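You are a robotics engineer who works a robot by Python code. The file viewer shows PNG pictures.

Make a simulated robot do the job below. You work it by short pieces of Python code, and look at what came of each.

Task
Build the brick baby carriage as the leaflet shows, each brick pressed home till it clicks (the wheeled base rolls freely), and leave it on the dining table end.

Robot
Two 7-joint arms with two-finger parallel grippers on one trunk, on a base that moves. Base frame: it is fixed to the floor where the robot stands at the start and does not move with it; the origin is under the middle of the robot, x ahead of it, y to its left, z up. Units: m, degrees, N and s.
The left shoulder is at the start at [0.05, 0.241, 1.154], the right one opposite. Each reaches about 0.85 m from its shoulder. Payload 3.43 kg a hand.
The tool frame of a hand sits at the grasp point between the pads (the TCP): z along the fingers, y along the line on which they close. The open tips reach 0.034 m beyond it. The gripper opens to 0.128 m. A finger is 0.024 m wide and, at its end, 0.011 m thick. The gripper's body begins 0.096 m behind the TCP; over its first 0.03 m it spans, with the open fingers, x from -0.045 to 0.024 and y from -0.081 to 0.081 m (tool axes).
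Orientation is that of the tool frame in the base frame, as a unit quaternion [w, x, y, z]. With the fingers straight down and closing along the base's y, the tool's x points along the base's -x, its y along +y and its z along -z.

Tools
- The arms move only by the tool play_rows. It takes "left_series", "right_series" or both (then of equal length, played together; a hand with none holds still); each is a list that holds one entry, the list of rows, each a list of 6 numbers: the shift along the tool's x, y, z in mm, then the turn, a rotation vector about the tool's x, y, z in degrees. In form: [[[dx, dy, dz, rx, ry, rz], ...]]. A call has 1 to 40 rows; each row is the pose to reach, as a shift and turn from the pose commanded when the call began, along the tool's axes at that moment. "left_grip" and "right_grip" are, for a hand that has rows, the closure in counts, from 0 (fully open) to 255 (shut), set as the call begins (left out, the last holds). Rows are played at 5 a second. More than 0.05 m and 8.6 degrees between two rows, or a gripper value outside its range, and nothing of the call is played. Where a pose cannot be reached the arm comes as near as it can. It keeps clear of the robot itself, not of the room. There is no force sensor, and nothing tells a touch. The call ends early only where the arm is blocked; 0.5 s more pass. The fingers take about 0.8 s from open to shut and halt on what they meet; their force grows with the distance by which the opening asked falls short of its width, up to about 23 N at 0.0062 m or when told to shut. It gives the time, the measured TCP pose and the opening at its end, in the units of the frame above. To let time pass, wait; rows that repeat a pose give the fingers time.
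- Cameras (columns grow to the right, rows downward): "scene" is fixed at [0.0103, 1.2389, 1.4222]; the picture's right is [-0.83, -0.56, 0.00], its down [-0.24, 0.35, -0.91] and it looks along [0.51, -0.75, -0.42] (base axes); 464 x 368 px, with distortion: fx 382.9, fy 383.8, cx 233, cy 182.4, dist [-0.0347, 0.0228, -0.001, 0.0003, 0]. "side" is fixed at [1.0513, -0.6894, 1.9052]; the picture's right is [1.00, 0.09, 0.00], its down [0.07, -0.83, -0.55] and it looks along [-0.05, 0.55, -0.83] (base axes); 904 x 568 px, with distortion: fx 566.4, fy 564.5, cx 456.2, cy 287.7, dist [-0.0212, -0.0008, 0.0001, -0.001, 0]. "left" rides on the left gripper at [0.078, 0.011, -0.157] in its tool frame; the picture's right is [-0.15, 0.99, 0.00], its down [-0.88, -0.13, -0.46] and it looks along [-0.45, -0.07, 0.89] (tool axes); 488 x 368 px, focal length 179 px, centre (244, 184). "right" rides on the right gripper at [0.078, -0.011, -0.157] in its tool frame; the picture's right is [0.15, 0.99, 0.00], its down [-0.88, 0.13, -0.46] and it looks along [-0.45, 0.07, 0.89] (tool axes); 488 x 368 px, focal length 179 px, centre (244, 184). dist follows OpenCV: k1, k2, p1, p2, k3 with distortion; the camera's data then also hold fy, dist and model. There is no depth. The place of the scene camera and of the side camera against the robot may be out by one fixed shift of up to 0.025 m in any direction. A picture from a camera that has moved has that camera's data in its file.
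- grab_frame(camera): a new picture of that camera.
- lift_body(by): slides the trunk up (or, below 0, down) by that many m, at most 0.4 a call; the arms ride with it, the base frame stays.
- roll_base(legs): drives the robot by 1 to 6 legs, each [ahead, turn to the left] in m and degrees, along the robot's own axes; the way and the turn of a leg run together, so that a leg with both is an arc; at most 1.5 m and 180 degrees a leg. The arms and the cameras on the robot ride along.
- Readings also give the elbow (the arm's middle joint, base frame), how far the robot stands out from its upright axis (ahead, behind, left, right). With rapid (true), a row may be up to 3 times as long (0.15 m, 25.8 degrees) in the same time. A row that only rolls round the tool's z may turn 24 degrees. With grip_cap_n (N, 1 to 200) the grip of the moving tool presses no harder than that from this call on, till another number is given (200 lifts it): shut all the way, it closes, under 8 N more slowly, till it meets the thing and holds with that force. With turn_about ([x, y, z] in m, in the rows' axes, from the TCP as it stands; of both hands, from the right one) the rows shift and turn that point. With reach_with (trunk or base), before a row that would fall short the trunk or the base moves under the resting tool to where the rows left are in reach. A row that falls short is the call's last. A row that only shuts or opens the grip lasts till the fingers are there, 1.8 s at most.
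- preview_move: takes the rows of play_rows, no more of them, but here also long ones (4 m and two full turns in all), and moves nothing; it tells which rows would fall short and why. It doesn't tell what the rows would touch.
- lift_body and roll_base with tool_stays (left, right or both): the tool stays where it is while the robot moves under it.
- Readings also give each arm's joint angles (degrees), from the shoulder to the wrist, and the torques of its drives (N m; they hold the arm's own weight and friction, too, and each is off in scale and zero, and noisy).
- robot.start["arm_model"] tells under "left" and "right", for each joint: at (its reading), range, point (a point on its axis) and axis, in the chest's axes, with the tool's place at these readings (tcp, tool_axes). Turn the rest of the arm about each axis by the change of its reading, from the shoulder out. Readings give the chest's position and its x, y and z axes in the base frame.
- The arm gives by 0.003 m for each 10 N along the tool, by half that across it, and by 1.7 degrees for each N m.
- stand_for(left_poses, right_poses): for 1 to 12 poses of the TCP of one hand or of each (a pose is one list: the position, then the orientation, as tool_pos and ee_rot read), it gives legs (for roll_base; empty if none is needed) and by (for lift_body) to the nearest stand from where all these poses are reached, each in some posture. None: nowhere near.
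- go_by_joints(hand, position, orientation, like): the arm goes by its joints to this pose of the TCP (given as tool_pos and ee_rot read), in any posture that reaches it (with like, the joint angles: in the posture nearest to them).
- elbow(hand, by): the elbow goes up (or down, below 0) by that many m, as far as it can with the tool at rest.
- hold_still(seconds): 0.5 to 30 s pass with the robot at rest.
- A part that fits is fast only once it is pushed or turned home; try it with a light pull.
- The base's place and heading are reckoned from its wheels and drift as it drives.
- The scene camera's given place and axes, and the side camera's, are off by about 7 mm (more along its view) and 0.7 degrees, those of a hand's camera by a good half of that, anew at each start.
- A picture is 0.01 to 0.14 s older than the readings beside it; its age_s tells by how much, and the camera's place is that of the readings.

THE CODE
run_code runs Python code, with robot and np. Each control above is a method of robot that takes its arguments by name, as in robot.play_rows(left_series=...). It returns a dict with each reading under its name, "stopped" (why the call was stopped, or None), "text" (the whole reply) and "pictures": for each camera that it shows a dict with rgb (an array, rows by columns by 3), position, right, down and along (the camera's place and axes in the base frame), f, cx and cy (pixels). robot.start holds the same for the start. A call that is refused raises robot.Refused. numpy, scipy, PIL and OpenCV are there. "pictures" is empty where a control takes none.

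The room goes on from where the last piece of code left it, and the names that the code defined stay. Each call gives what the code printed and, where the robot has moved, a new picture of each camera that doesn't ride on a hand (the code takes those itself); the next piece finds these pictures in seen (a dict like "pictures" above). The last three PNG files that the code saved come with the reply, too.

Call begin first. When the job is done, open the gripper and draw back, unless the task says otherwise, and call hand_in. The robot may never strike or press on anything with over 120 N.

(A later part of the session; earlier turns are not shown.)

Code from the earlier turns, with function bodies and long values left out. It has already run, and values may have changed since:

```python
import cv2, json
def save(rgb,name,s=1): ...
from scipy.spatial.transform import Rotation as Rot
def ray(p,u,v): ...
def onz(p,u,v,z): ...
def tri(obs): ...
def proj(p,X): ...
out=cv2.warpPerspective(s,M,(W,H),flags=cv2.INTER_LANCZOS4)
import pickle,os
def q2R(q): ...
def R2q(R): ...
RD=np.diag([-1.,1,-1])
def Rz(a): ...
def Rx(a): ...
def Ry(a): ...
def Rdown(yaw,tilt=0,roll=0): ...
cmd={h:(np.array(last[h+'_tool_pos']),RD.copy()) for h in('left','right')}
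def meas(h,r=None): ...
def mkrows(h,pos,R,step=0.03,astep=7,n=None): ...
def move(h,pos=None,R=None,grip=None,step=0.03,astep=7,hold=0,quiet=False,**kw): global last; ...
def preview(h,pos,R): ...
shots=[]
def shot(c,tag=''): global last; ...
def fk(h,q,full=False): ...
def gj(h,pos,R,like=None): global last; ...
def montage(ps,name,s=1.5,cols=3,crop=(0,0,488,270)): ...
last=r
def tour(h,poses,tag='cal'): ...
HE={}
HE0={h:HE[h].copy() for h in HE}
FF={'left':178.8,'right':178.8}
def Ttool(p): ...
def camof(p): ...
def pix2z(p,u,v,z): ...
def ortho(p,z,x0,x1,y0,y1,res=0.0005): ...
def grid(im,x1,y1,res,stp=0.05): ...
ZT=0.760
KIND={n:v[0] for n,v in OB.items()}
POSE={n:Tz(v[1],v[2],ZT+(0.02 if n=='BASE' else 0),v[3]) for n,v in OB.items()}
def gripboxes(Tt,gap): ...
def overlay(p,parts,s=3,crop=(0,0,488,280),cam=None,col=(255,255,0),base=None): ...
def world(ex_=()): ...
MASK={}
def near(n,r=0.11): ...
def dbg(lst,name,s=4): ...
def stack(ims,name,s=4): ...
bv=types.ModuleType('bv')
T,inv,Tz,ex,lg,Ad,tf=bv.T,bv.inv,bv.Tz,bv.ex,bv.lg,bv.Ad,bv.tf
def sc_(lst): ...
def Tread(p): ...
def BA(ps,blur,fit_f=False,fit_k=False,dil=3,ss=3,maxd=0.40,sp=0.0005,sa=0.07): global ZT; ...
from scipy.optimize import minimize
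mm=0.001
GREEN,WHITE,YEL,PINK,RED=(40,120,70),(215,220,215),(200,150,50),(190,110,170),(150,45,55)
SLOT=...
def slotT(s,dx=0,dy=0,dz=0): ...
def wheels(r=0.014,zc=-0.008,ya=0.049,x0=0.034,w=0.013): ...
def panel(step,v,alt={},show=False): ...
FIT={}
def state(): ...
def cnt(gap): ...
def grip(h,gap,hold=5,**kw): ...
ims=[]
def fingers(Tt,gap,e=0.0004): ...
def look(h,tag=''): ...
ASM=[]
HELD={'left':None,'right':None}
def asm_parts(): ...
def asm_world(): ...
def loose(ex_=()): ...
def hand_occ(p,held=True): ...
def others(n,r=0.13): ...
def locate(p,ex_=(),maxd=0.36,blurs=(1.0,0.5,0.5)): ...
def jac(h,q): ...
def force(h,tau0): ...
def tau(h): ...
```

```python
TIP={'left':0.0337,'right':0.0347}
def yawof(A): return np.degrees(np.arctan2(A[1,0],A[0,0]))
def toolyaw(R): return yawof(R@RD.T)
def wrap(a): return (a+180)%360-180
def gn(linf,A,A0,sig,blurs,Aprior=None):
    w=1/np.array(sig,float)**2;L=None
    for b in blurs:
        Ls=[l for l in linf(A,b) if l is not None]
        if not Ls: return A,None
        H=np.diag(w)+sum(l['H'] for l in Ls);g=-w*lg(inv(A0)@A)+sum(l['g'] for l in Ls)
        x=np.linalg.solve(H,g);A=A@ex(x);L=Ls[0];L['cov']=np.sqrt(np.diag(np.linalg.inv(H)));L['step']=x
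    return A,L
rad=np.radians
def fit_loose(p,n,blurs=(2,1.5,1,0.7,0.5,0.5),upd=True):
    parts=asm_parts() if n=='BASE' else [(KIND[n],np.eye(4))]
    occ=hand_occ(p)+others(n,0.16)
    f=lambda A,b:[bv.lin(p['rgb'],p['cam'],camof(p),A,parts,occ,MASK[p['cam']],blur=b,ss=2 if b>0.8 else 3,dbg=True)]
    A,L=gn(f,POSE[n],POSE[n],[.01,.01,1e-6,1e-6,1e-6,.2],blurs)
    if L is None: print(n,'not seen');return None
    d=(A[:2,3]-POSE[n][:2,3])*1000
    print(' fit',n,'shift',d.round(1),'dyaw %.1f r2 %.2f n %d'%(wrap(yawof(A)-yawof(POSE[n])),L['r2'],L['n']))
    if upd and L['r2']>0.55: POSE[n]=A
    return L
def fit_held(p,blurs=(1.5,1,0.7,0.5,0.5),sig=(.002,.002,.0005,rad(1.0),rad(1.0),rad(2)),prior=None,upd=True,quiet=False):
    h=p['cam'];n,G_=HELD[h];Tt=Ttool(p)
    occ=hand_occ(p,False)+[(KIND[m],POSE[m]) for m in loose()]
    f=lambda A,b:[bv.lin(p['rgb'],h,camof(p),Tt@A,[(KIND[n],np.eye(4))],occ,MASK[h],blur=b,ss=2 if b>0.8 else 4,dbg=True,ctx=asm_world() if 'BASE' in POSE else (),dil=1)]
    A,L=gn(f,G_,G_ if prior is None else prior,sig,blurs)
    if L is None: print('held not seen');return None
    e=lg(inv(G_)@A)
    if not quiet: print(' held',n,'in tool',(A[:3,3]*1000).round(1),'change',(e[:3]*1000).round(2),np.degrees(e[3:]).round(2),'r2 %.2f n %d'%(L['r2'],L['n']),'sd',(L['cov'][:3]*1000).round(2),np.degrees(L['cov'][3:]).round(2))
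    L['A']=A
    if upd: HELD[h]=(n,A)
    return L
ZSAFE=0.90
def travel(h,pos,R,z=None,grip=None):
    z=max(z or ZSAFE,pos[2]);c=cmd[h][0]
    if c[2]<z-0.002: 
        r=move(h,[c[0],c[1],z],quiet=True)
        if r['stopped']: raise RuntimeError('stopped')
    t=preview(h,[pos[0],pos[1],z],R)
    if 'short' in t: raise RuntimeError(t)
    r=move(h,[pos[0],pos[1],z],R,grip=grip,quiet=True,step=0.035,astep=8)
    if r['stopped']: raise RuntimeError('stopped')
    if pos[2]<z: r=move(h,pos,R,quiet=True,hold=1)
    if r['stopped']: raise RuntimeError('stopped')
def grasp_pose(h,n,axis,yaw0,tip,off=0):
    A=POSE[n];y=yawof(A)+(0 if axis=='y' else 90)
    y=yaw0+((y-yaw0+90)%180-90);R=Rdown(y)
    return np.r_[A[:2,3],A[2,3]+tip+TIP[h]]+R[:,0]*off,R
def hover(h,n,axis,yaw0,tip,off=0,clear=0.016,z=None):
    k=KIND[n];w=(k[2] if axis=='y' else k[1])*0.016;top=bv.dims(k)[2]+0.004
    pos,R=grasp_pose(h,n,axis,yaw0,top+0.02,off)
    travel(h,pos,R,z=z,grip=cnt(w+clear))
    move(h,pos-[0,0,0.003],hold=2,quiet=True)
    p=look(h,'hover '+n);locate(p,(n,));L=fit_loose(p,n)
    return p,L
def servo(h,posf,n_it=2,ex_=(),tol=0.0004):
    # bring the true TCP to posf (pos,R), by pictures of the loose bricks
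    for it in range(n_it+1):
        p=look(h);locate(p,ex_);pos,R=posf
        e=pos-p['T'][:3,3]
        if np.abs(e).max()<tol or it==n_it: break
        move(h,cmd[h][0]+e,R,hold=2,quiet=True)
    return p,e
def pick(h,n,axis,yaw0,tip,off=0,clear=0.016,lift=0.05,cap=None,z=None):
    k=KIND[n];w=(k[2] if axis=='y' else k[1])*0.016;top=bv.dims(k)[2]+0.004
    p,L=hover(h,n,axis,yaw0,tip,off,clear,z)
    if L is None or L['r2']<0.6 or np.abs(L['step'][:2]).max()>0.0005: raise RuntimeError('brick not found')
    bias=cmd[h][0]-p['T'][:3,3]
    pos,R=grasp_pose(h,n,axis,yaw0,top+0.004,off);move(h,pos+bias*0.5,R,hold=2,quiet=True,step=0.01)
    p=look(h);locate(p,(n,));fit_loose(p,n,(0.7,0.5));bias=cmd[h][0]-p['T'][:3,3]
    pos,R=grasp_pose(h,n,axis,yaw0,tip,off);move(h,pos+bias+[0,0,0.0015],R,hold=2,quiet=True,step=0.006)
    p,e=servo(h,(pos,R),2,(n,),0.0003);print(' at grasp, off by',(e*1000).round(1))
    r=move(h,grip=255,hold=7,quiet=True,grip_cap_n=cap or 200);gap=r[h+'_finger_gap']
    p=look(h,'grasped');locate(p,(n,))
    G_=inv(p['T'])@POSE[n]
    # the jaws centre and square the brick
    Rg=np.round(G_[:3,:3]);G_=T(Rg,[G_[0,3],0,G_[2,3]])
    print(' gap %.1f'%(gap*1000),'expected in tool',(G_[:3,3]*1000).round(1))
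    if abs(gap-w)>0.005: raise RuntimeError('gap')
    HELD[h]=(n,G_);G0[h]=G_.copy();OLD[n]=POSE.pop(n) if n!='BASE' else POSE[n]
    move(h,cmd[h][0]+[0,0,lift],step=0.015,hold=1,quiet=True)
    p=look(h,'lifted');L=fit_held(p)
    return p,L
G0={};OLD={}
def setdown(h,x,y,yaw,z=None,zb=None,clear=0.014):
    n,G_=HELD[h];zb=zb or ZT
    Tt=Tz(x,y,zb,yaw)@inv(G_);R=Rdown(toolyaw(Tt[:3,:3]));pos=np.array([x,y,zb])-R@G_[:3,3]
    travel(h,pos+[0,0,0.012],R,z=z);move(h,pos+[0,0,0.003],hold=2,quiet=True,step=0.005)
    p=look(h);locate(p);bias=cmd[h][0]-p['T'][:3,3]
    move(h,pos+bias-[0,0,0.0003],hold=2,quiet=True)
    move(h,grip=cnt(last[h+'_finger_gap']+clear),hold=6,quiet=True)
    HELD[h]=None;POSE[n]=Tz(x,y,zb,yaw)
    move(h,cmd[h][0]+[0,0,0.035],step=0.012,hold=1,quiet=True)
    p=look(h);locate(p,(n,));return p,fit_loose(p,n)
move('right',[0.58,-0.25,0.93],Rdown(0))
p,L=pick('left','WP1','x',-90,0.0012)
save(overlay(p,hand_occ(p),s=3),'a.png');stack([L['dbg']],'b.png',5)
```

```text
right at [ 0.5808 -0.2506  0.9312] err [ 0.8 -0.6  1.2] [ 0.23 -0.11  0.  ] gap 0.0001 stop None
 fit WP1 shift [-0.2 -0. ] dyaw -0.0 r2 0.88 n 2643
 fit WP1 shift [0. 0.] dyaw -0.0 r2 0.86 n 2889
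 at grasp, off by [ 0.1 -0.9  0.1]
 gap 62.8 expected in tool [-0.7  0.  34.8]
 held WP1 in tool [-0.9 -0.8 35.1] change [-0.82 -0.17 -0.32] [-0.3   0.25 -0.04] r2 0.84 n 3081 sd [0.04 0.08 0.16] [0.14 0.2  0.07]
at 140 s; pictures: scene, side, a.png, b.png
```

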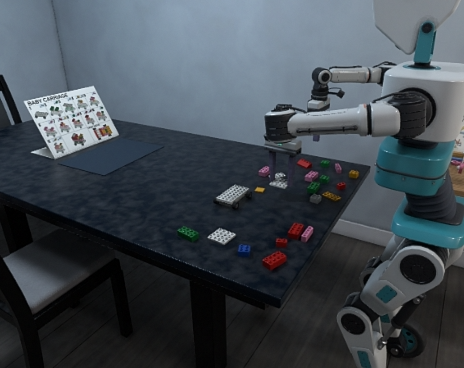

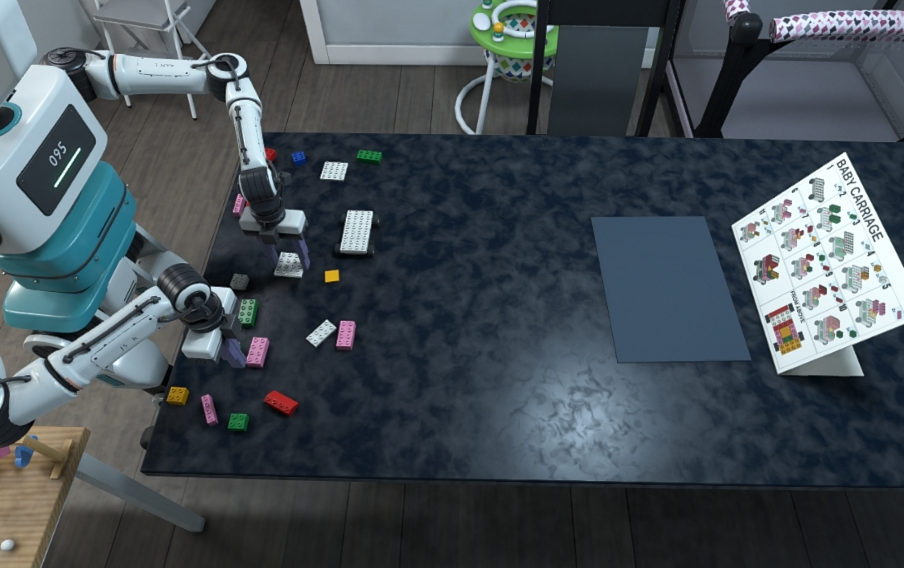

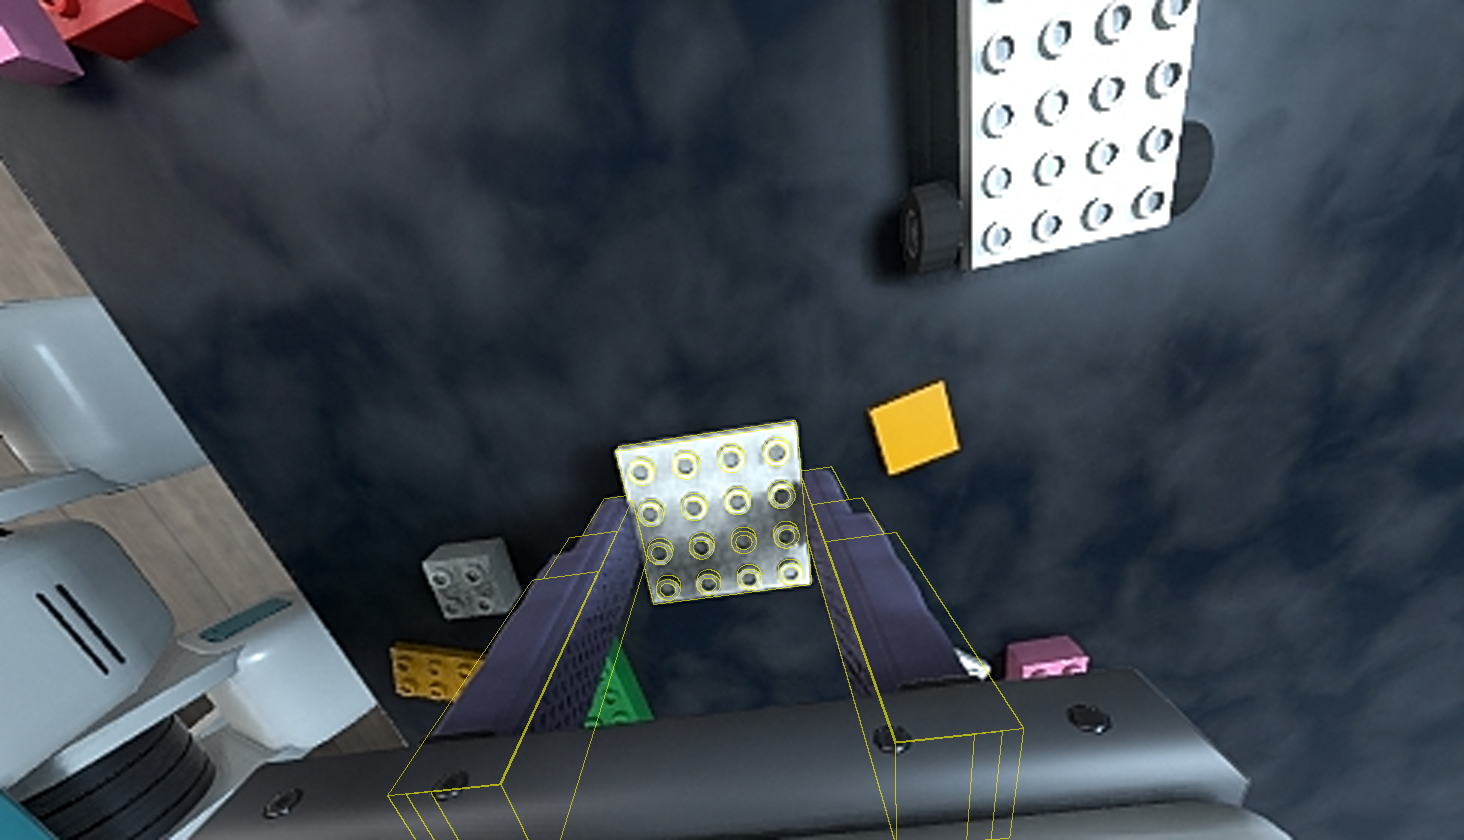

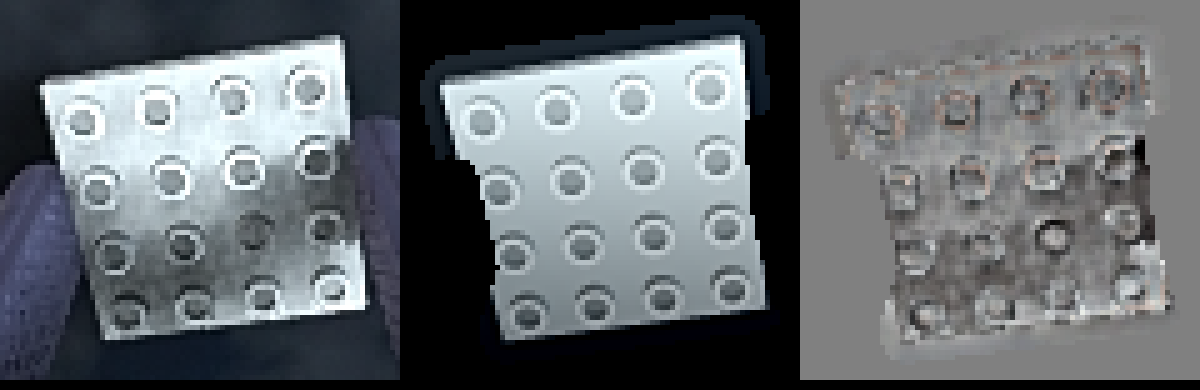

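```python
p,L=setdown('left',0.585,0.29,-1)
p,L=pick('left','BASE','x',-90,-0.003,lift=0.02,clear=0.02)
save(overlay(p,hand_occ(p),s=3),'a.png');stack([L['dbg']],'b.png',4)
```

```text
fit WP1 shift [0.6 0.8] dyaw 0.2 r2 0.86 n 2458
 fit BASE shift [-0.1 -0.4] dyaw -0.0 r2 0.87 n 5289
 fit BASE shift [-1.3  0.8] dyaw 0.1 r2 0.57 n 5729
 at grasp, off by [-0.2 -0.1  0. ]
 gap 62.7 expected in tool [-0.  0. 31.]
 held BASE in tool [-0.8 -0.8 30. ] change [-0.79 -0.83  0.94] [0.15 0.12 0.17] r2 0.85 n 6738 sd [0.02 0.03 0.07] [0.05 0.1  0.02]
at 159 s; pictures: scene, side, a.png, b.png
```

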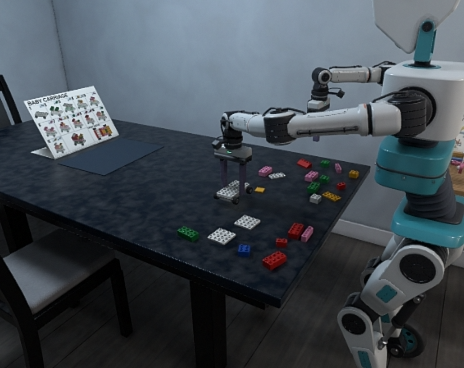

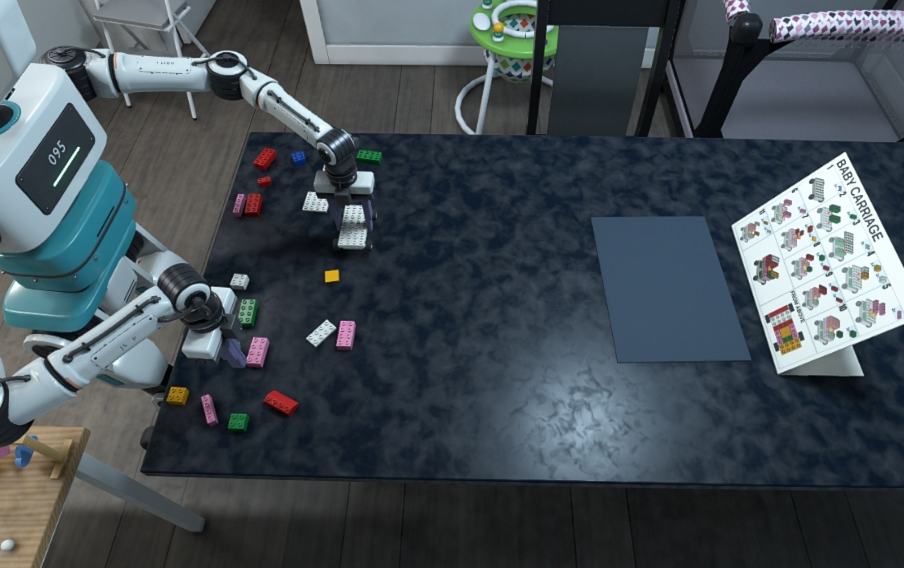

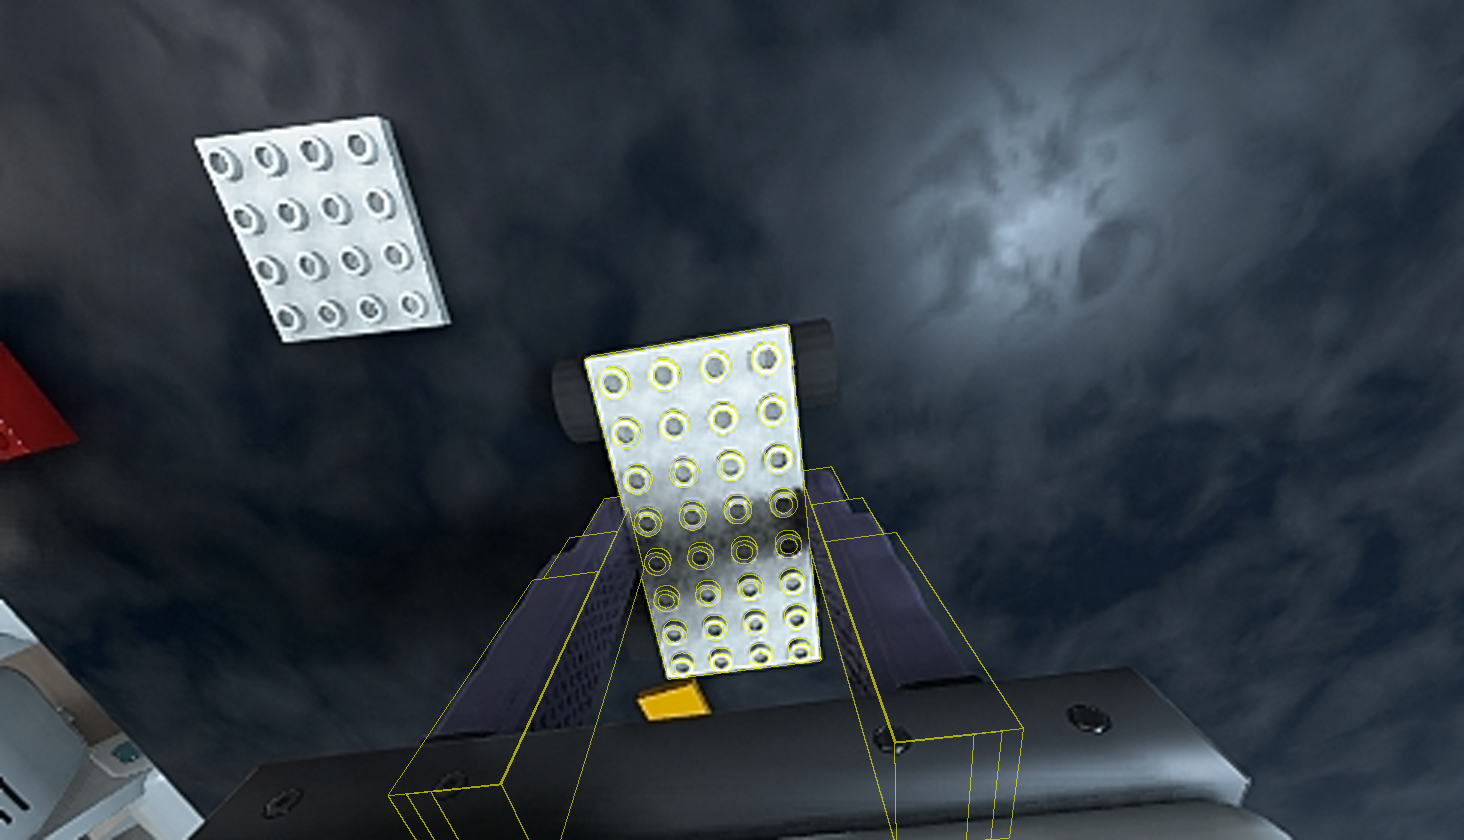

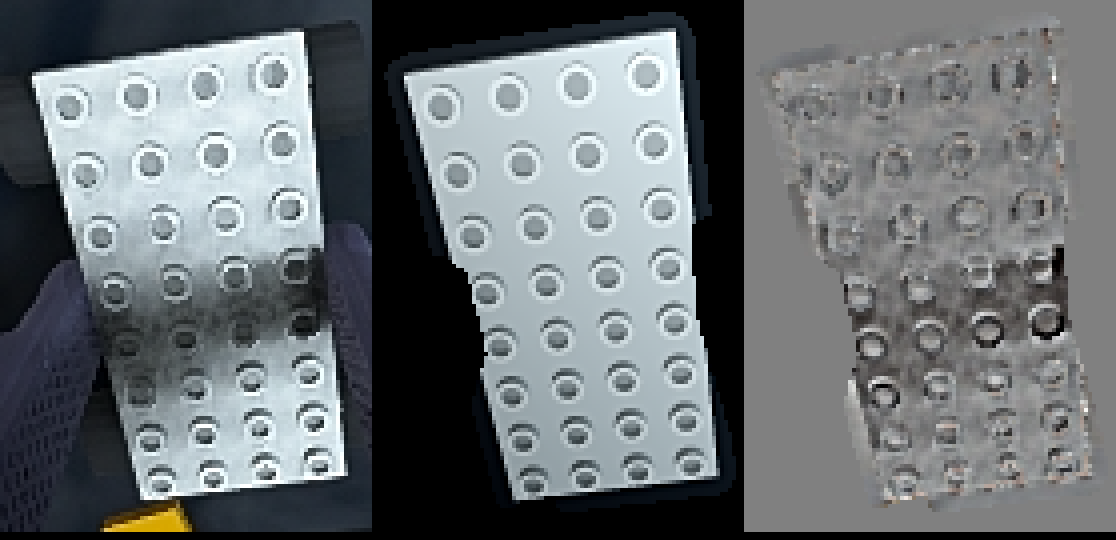

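```python
ZB=0.7822
p,L=setdown('left',0.567,0.055,0,zb=ZB,clear=0.016)
POSE['BASE']=POSE['BASE']@Tz(0,0,0,180)
YC={'left':-0.0008,'right':0.0}
p2,L=pick('left','G2','y',-90,0.006)
save(overlay(p,hand_occ(p,False)+asm_world(),s=3),'a.png');save(overlay(p2,hand_occ(p2),s=3),'b.png');stack([L['dbg']],'c.png',5)
```

```text
fit BASE shift [-0.3  0.2] dyaw 0.1 r2 0.87 n 5202
 fit G2 shift [-0.2  0. ] dyaw -0.1 r2 0.70 n 1510
 fit G2 shift [0.  0.1] dyaw 0.0 r2 0.66 n 1657
 at grasp, off by [0.1 0.3 0.5]
 gap 62.6 expected in tool [ 0.3  0.  39.1]
 held G2 in tool [-0.  -0.8 38.9] change [-0.32  0.82  0.22] [-0.24  0.72 -0.09] r2 0.60 n 1895 sd [0.18 0.21 0.31] [0.53 0.3  0.24]
at 181 s; pictures: scene, side, a.png, b.png, c.png
```

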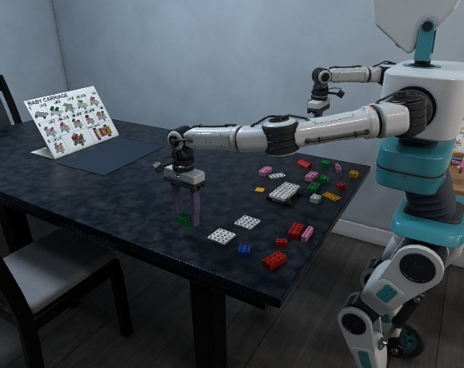

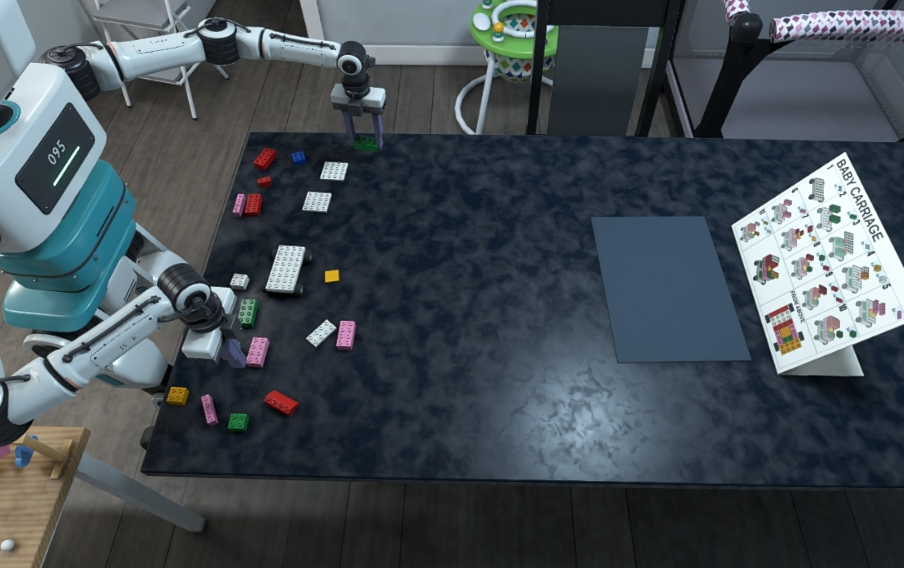

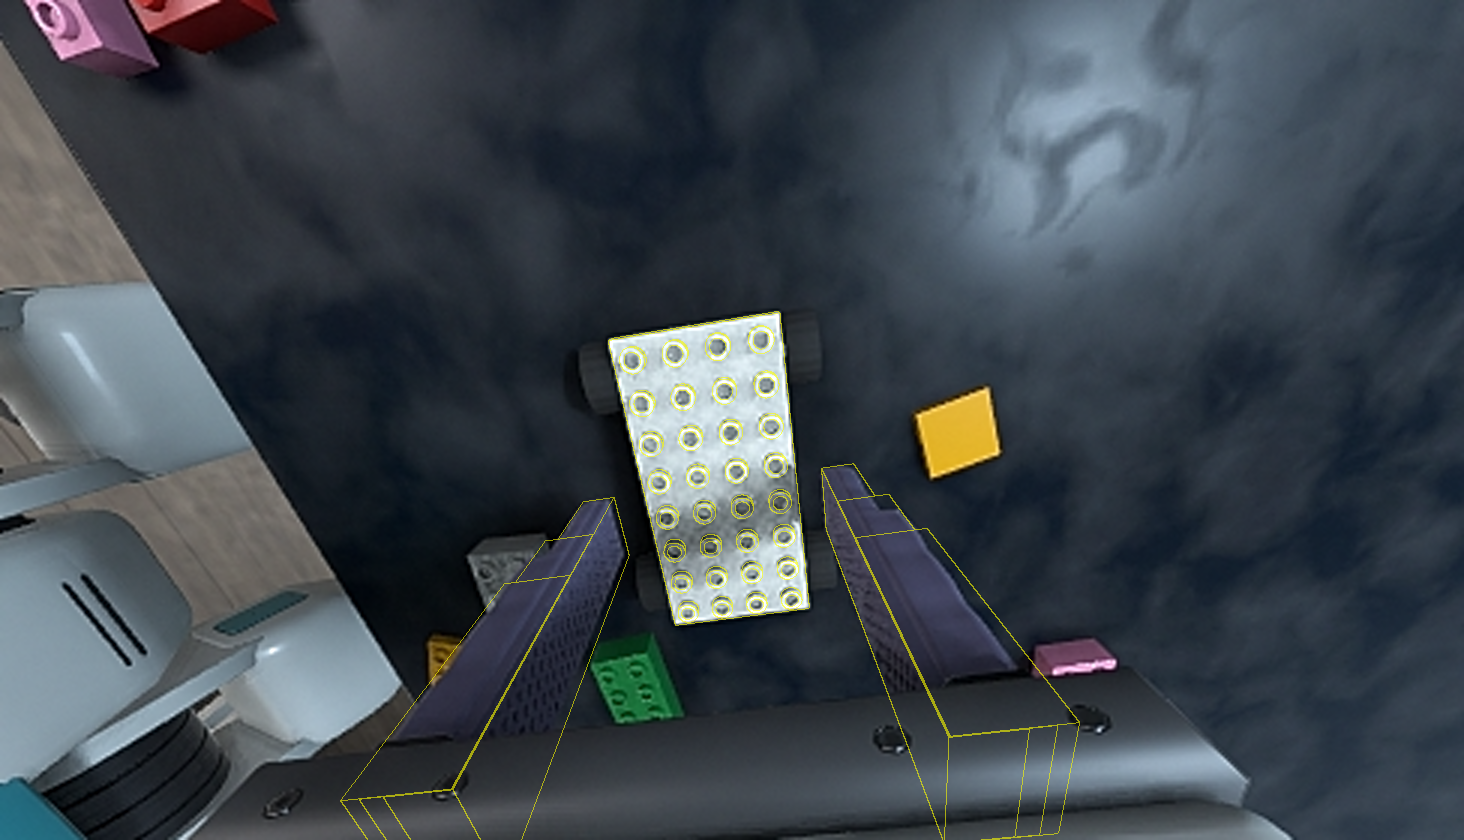

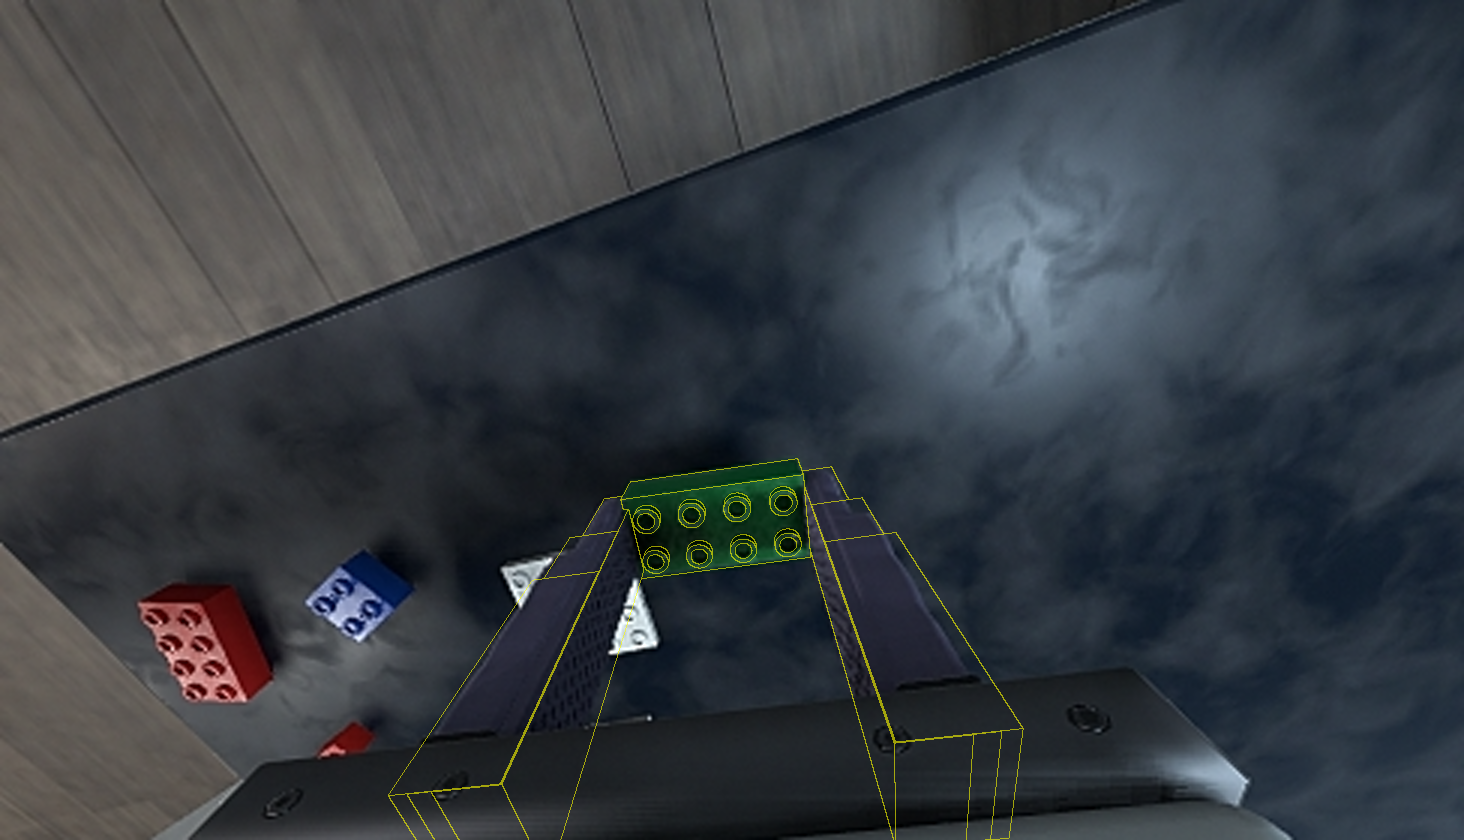

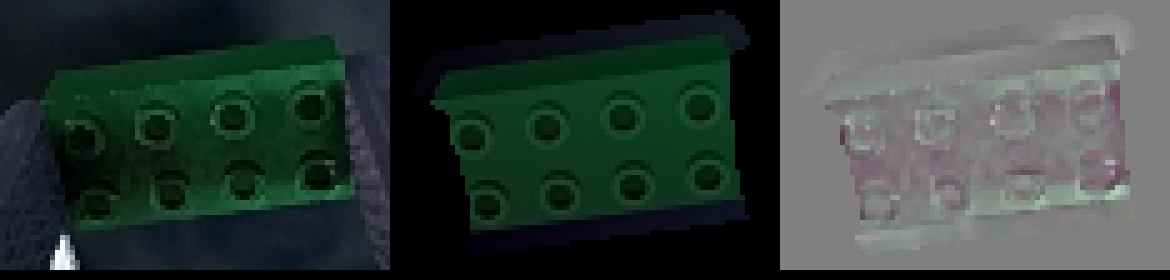

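```python
def sym(n,A,B):
    # slot pose B, turned by the brick's symmetry to lie nearest to A
    k=KIND[n];c=[0] if k[0]=='s' else ([0,90,180,270] if k[1]==k[2] else [0,180])
    return min((B@Tz(0,0,0,a) for a in c),key=lambda M:abs(wrap(yawof(M)-yawof(A))))
def fit_asm(p,blurs=(1.2,0.8,0.5,0.5),parts=None,sig=(.004,.004,.0008,rad(.2),rad(.2),rad(2)),ctx=None):
    h=p['cam'];parts=parts or asm_parts()
    occ=hand_occ(p)+others('BASE',0.2)+(ctx or [])
    f=lambda A,b:[bv.lin(p['rgb'],h,camof(p),A,parts,occ,MASK[h],blur=b,ss=2 if b>0.6 else 3,dbg=True)]
    A,L=gn(f,POSE['BASE'],POSE['BASE'],sig,blurs)
    if L is None: raise RuntimeError('assembly not seen')
    L['A']=A
    # keep the map level; fold the rest into the hand's pose
    B=Tz(A[0,3],A[1,3],ZB,yawof(A));L['dz']=A[2,3]-ZB;L['tilt']=np.degrees(lg(inv(B)@A)[3:5]);L['moved']=np.r_[(B[:2,3]-POSE['BASE'][:2,3])*1000,wrap(yawof(B)-yawof(POSE['BASE']))]
    p['T']=B@inv(A)@Ttool(p);POSE['BASE']=B
    return L
def rel(h,s,blurs=(1.0,0.6,0.5),refit=True,tag='',loc=True):
    p=look(h,'rel '+s)
    if loc: locate(p,blurs=(1.0,0.5))
    La=fit_asm(p,blurs);n,G_=HELD[h]
    Lh=fit_held(p,(0.6,0.5,0.5),sig=(.0007,.0007,.0005,rad(.5),rad(.5),rad(.5)),prior=G0[h],quiet=True) if refit else None
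    A=p['T']@HELD[h][1];B=sym(n,A,POSE['BASE']@slotT(s))
    e=(A[:3,3]-B[:3,3]);er=Rot.from_matrix(A[:3,:3]@B[:3,:3].T).as_rotvec(degrees=True)
    print(tag,'err',(e*1000).round(2),'rot',er.round(2),'| base moved',La['moved'].round(1),'dz %.1f'%(La['dz']*1000),La['tilt'].round(1),'r2 %.2f'%La['r2'],('| held %s r2 %.2f'%((HELD[h][1][:3,3]*1000).round(1),Lh['r2'])) if Lh else '')
    p['La']=La;p['Lh']=Lh
    return p,e,er
def approach(h,s,yaw0,dz=0.016,z=None):
    n,G_=HELD[h]
    A=T(Rdown(yaw0))@G_;B=sym(n,A,POSE['BASE']@slotT(s))
    Tt=B@inv(G_);R=Rdown(toolyaw(Tt[:3,:3]));pos=B[:3,3]-R@G_[:3,3]
    assert abs(wrap(toolyaw(R)-yaw0))<30
    travel(h,pos+[0,0,dz+0.01],R,z=z or max(ZSAFE,top_z()+0.07))
    move(h,pos+[0,0,dz],hold=2,quiet=True,step=0.005)
def top_z(): return max(tf(A,bv.corners(k))[:,2].max() for k,A in asm_world())
def correct(h,e,er,dz):
    n,G_=HELD[h];R=Rz(-er[2])@cmd[h][1]
    pos=cmd[h][0]-e+[0,0,dz]+(cmd[h][1]-R)@G_[:3,3]
    return move(h,pos,R,hold=2,quiet=True,step=0.004)
def align(h,s,dz=0.0055,tol=0.00025,n_it=5):
    p,e,er=rel(h,s,(2,1.5,1,0.6,0.5),tag='a');correct(h,e,er,max(dz,0.008))
    for it in range(n_it):
        p,e,er=rel(h,s,tag='a')
        if np.abs(e[:2]).max()<tol and abs(er[2])<0.3 and abs(e[2]-dz)<0.0008: break
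        correct(h,e,er,dz)
    return p,e,er
def showrel(p,name='a.png',s=5,crop=(150,60,340,250)):
    raw=cv2.resize(np.ascontiguousarray(p['rgb'][crop[1]:crop[3],crop[0]:crop[2]]),None,fx=s,fy=s,interpolation=cv2.INTER_CUBIC)
    hp=[(KIND[HELD[p['cam']][0]],p['T']@HELD[p['cam']][1])] if HELD[p['cam']] else []
    save(np.hstack([raw,overlay(p,asm_world()+hp,s,crop)]),name)
G0['left']=HELD['left'][1].copy()
approach('left','g1',-90)
p,e,er=align('left','g1');showrel(p)
```

```text
a err [ 0.2  -0.49 13.3 ] rot [ 0.15  0.27 -0.17] | base moved [ 0.1 -0.2  0. ] dz -0.2 [ 0.  -0.1] r2 0.92 | held [-0.4 -1.1 40.9] r2 0.87
a err [ 0.42 -0.65  6.56] rot [-0.04  0.19 -0.07] | base moved [ 0.2 -0.1  0. ] dz -0.3 [-0.1  0. ] r2 0.91 | held [-0.6 -1.  41.3] r2 0.90
a err [ 0.32 -0.78  6.75] rot [-0.06  0.03  0.01] | base moved [-0.1  0.  -0. ] dz -0.3 [-0.1 -0. ] r2 0.92 | held [-0.6 -1.  41.4] r2 0.90
a err [0.23 2.34 5.79] rot [0.5  0.27 0.07] | base moved [ 0.2 -0.   0. ] dz -0.3 [-0.1  0. ] r2 0.91 | held [ 0.  -1.  40.2] r2 0.84
a err [ 0.76 -0.95  4.98] rot [-0.05  0.19  0.01] | base moved [-0.2  0.3  0. ] dz -0.1 [-0.1  0.1] r2 0.91 | held [-0.6 -1.  41.3] r2 0.90
a err [ 0.59 -0.85  4.9 ] rot [-0.09  0.03  0.  ] | base moved [ 0. -0. -0.] dz -0.0 [-0. -0.] r2 0.91 | held [-0.6 -1.  41.3] r2 0.90
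at 190 s; pictures: scene, side, a.png
```

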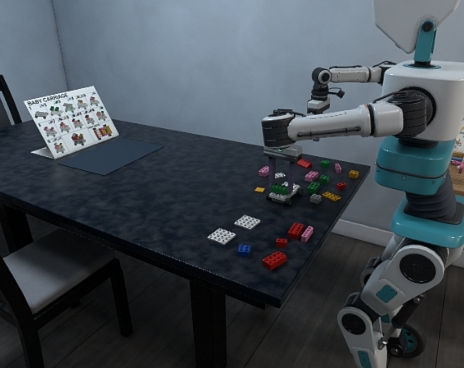

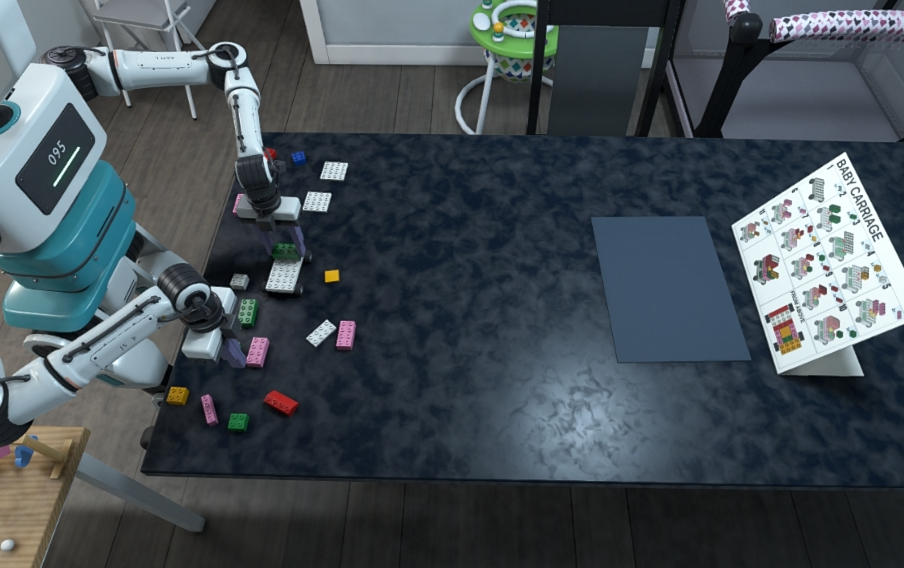

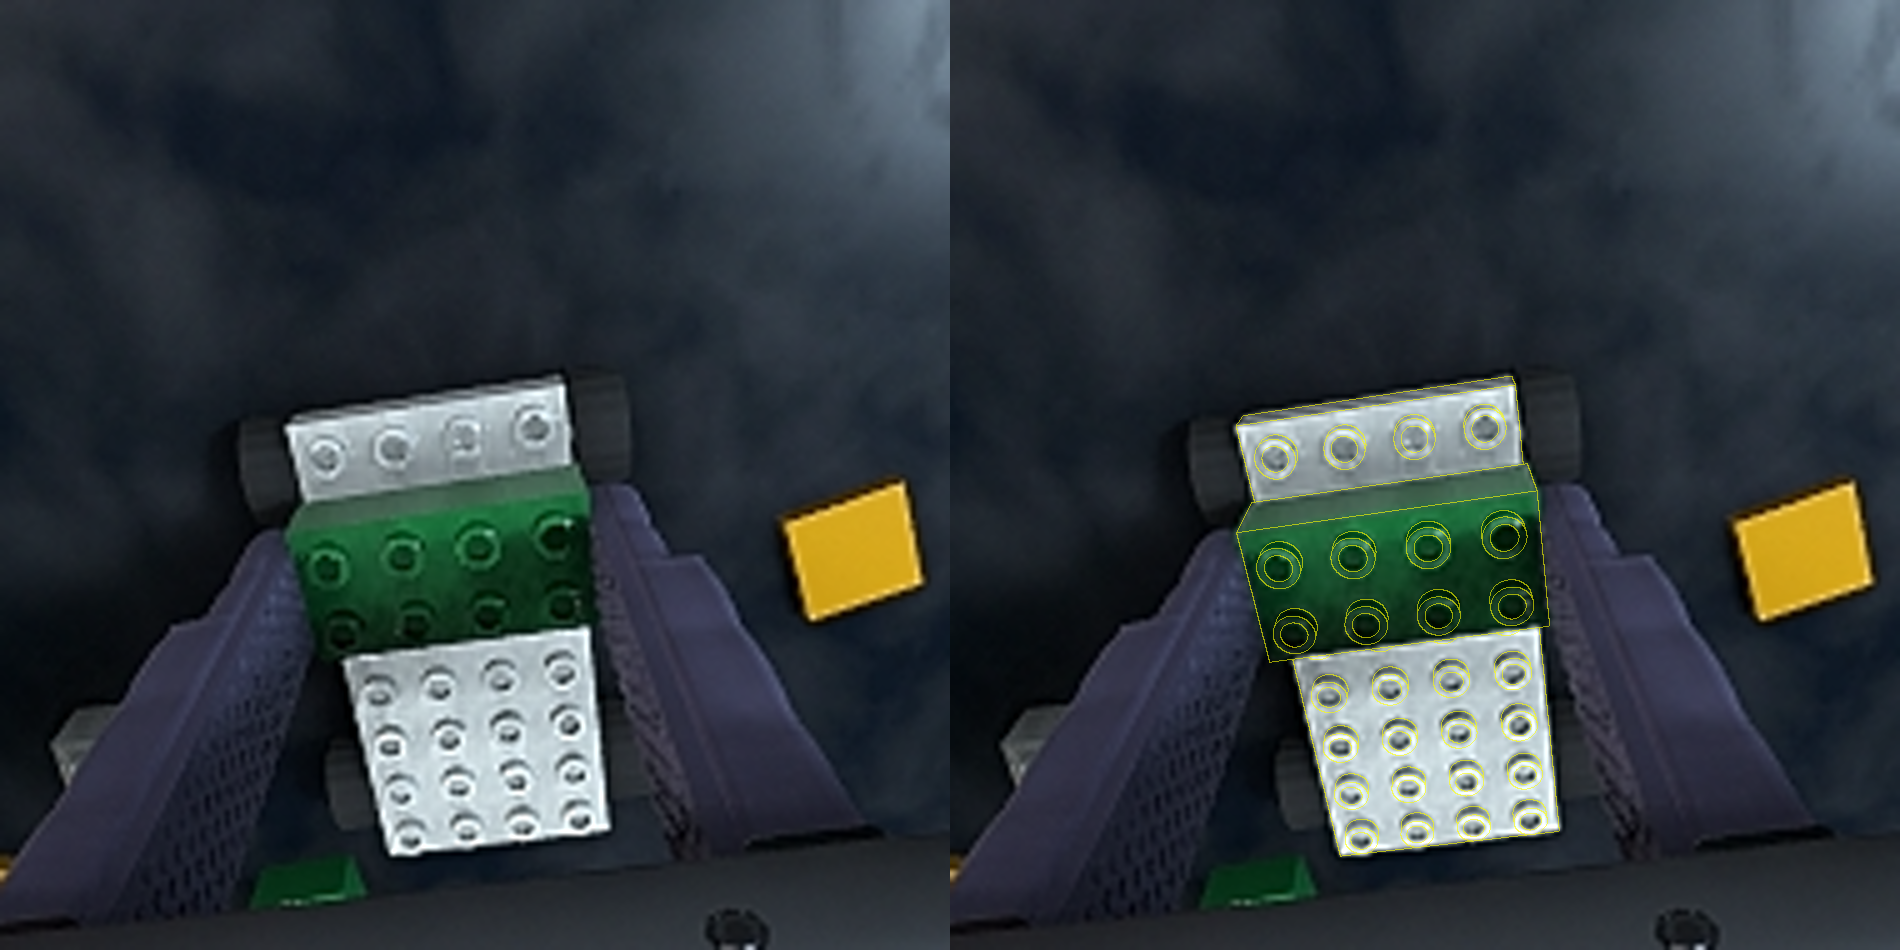

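```python
relshots=[q for q in shots if q['tag']=='rel g1'];lifted=[q for q in shots if q['tag']=='lifted'][-1]
HELD['left']=('G2',G0['left'].copy())
def tpos(h):
    p=look(h);locate(p,blurs=(1.0,0.5));B=POSE['BASE'].copy();La=fit_asm(p,(1.2,0.6,0.5));Tt=B@inv(POSE['BASE'])@p['T'];POSE['BASE']=B
    return (Tt[:3,3]-cmd[h][0])*1000,(Tread(p)[:3,3]-cmd[h][0])*1000,last[h+'_joint angles'],last['chest position'][2]
c0=cmd['left'][0]+[0,0,0.002]
for off in([0,0,0],[0,0,0],[0.5,0.5,0],[-0.5,1,0],[0,0,0]):
    o=np.array(off)*mm
    move('left',c0+o+[0,0,0.012],quiet=True,step=0.006);move('left',c0+o,quiet=True,step=0.003,hold=2)
    a=tpos('left');print(off,a[0].round(2),a[1].round(1),a[2],a[3])
last=robot.hold_still(seconds=2);a=tpos('left');print('wait',a[0].round(2),a[1].round(1),a[2],a[3])
move('left',c0+[0,0,0.012],quiet=True,step=0.006)
for dz in(10,8,6,4,2,0):
    move('left',c0+[0,0,dz*mm],quiet=True,hold=2);a=tpos('left');print(dz,a[0].round(2),a[1].round(1),a[2],a[3])
```

```text
[0, 0, 0] [ 1.8  -0.56 -0.05] [1.4 0.2 0. ] [79.4, 26.6, -94.0, 95.5, 79.6, -82.2, -19.8] 1.1769
[0, 0, 0] [ 0.92 -0.9  -0.77] [-0.5 -0.3 -1.4] [79.1, 26.6, -93.8, 95.6, 79.4, -82.3, -19.7] 1.1769
[0.5, 0.5, 0] [ 0.73  0.07 -1.31] [ 0.4  0.3 -1.3] [79.9, 26.8, -94.8, 95.7, 80.1, -81.6, -19.7] 1.1766
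[-0.5, 1, 0] [ 1.08 -0.73 -0.8 ] [ 0.7  0.1 -0.4] [79.7, 26.8, -94.5, 95.9, 79.9, -81.8, -19.5] 1.1766
[0, 0, 0] [ 1.52 -0.06 -0.42] [ 0.2  0.3 -0.2] [79.6, 26.8, -94.2, 95.6, 79.8, -82.0, -19.7] 1.1766
wait [ 1.46 -0.03 -0.37] [ 0.2  0.4 -0.1] [79.6, 26.7, -94.2, 95.6, 79.8, -82.1, -19.7] 1.1766
10 [ 2.06  0.7  -0.98] [ 1.1  1.4 -0.6] [80.3, 27.0, -93.5, 96.1, 80.6, -83.0, -19.8] 1.1766
8 [ 2.47 -0.06 -0.39] [ 2.8  1.  -0. ] [80.2, 26.9, -93.6, 95.9, 80.5, -82.9, -19.8] 1.1766
6 [ 1.49 -0.41 -0.6 ] [ 0.5 -0.  -0.3] [80.0, 26.8, -93.7, 95.9, 80.2, -82.7, -19.6] 1.1766
4 [ 2.52  0.07 -0.25] [ 1.4  0.5 -0.2] [79.8, 26.8, -93.8, 95.6, 80.1, -82.6, -19.9] 1.1766
2 [ 0.93  0.44 -0.22] [-0.5  1.6 -0.3] [79.6, 26.9, -93.9, 95.9, 79.8, -82.4, -19.7] 1.1766
0 [ 1.57 -0.18 -0.97] [ 1.   1.3 -1. ] [79.3, 26.7, -94.0, 95.6, 79.6, -82.2, -19.8] 1.1766
at 210 s; pictures: scene, side
```

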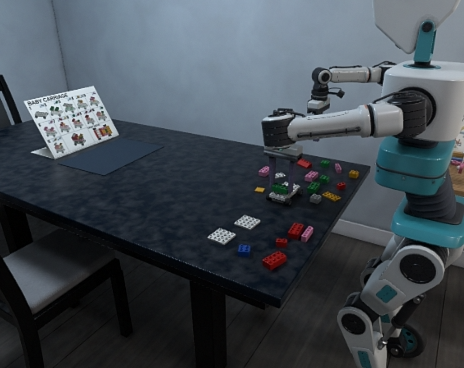

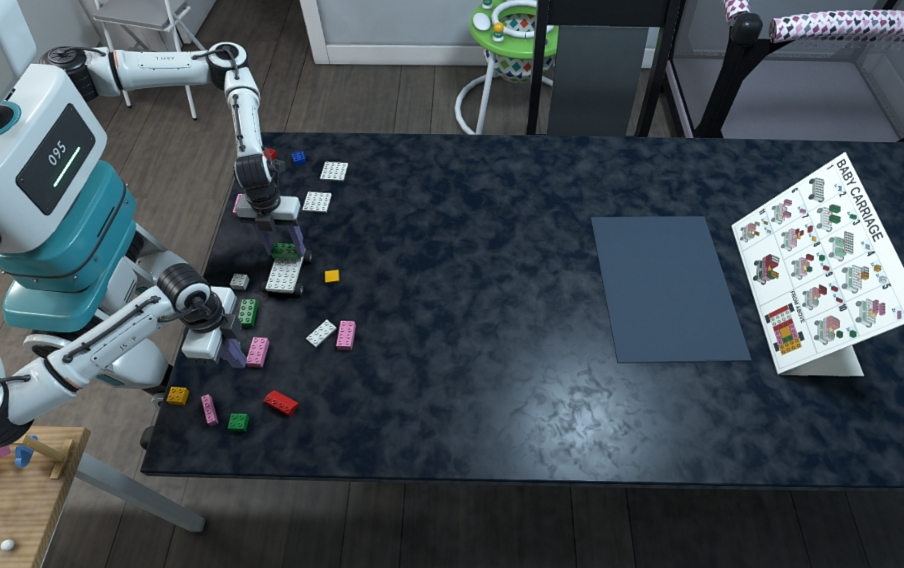

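```python
def gam(p,g):
    q=dict(p);q['rgb']=(255*(p['rgb']/255.)**g).astype(np.float32);return q
for g in(0.7,1,1.4,1.8,2.2):
    o=[]
    for q in(lifted,relshots[1],relshots[3],relshots[-1]):
        HELD['left']=('G2',G0['left'].copy());q2=gam(q,g)
        L=fit_held(q2,(1,0.6,0.5,0.5,0.5,0.5),sig=(.002,.002,.002,rad(.3),rad(.3),rad(.3)),upd=False,quiet=True);o.append((L['A'][:3,3]*1000).round(1).tolist()+[round(float(L['r2']),2)])
    B=POSE['BASE'].copy();La=fit_asm(gam(relshots[-1],g),(0.6,0.5,0.5,0.5),sig=(.004,.004,.004,rad(.2),rad(.2),rad(2)));POSE['BASE']=B
    print(g,o,La['moved'].round(2),round(La['dz']*1000,2),round(La['r2'],3))
```

```text
0.7 [[0.1, -0.8, 38.8, 0.61], [-0.9, -1.1, 42.2, 0.89], [-0.3, -1.0, 40.9, 0.83], [-0.9, -1.1, 42.1, 0.88]] [0.   0.05 0.  ] 0.11 0.917
1 [[0.0, -0.8, 38.8, 0.6], [-0.9, -1.1, 42.0, 0.9], [-0.2, -0.9, 40.6, 0.83], [-0.9, -1.1, 41.9, 0.9]] [ 0. -0.  0.] 0.0 0.908
1.4 [[-0.0, -0.8, 38.9, 0.57], [-0.8, -1.0, 41.7, 0.9], [-0.0, -0.9, 40.1, 0.8], [-0.9, -1.0, 41.7, 0.89]] [-0.   -0.08 -0.  ] -0.15 0.888
1.8 [[-0.0, -0.8, 38.9, 0.53], [-0.8, -1.0, 41.6, 0.88], [0.1, -0.8, 39.8, 0.77], [-0.9, -1.0, 41.6, 0.87]] [-0.   -0.12 -0.01] -0.22 0.864
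2.2 [[-0.0, -0.9, 39.0, 0.49], [-0.8, -0.9, 41.5, 0.86], [0.2, -0.9, 39.5, 0.73], [-0.8, -0.9, 41.5, 0.84]] [-0.01 -0.13 -0.01] -0.23 0.84
at 210 s; pictures: none, as the robot has not moved
```

```python
HELD['left']=('G2',G0['left'].copy())
ims=[]
for q in(lifted,relshots[1],relshots[3]):
    q2=dict(q);q2['rgb']=(255*(q['rgb']/255.)**0.6).astype(np.uint8)
    crop=(195,140,285,205)
    raw=cv2.resize(np.ascontiguousarray(q2['rgb'][crop[1]:crop[3],crop[0]:crop[2]]),None,fx=7,fy=7,interpolation=cv2.INTER_CUBIC)
    ims.append(np.vstack([raw,overlay(q2,[(KIND['G2'],q['T']@G0['left'])],7,crop)]))
save(np.hstack(ims),'a.png')
```

```text
at 210 s; pictures: a.png
```

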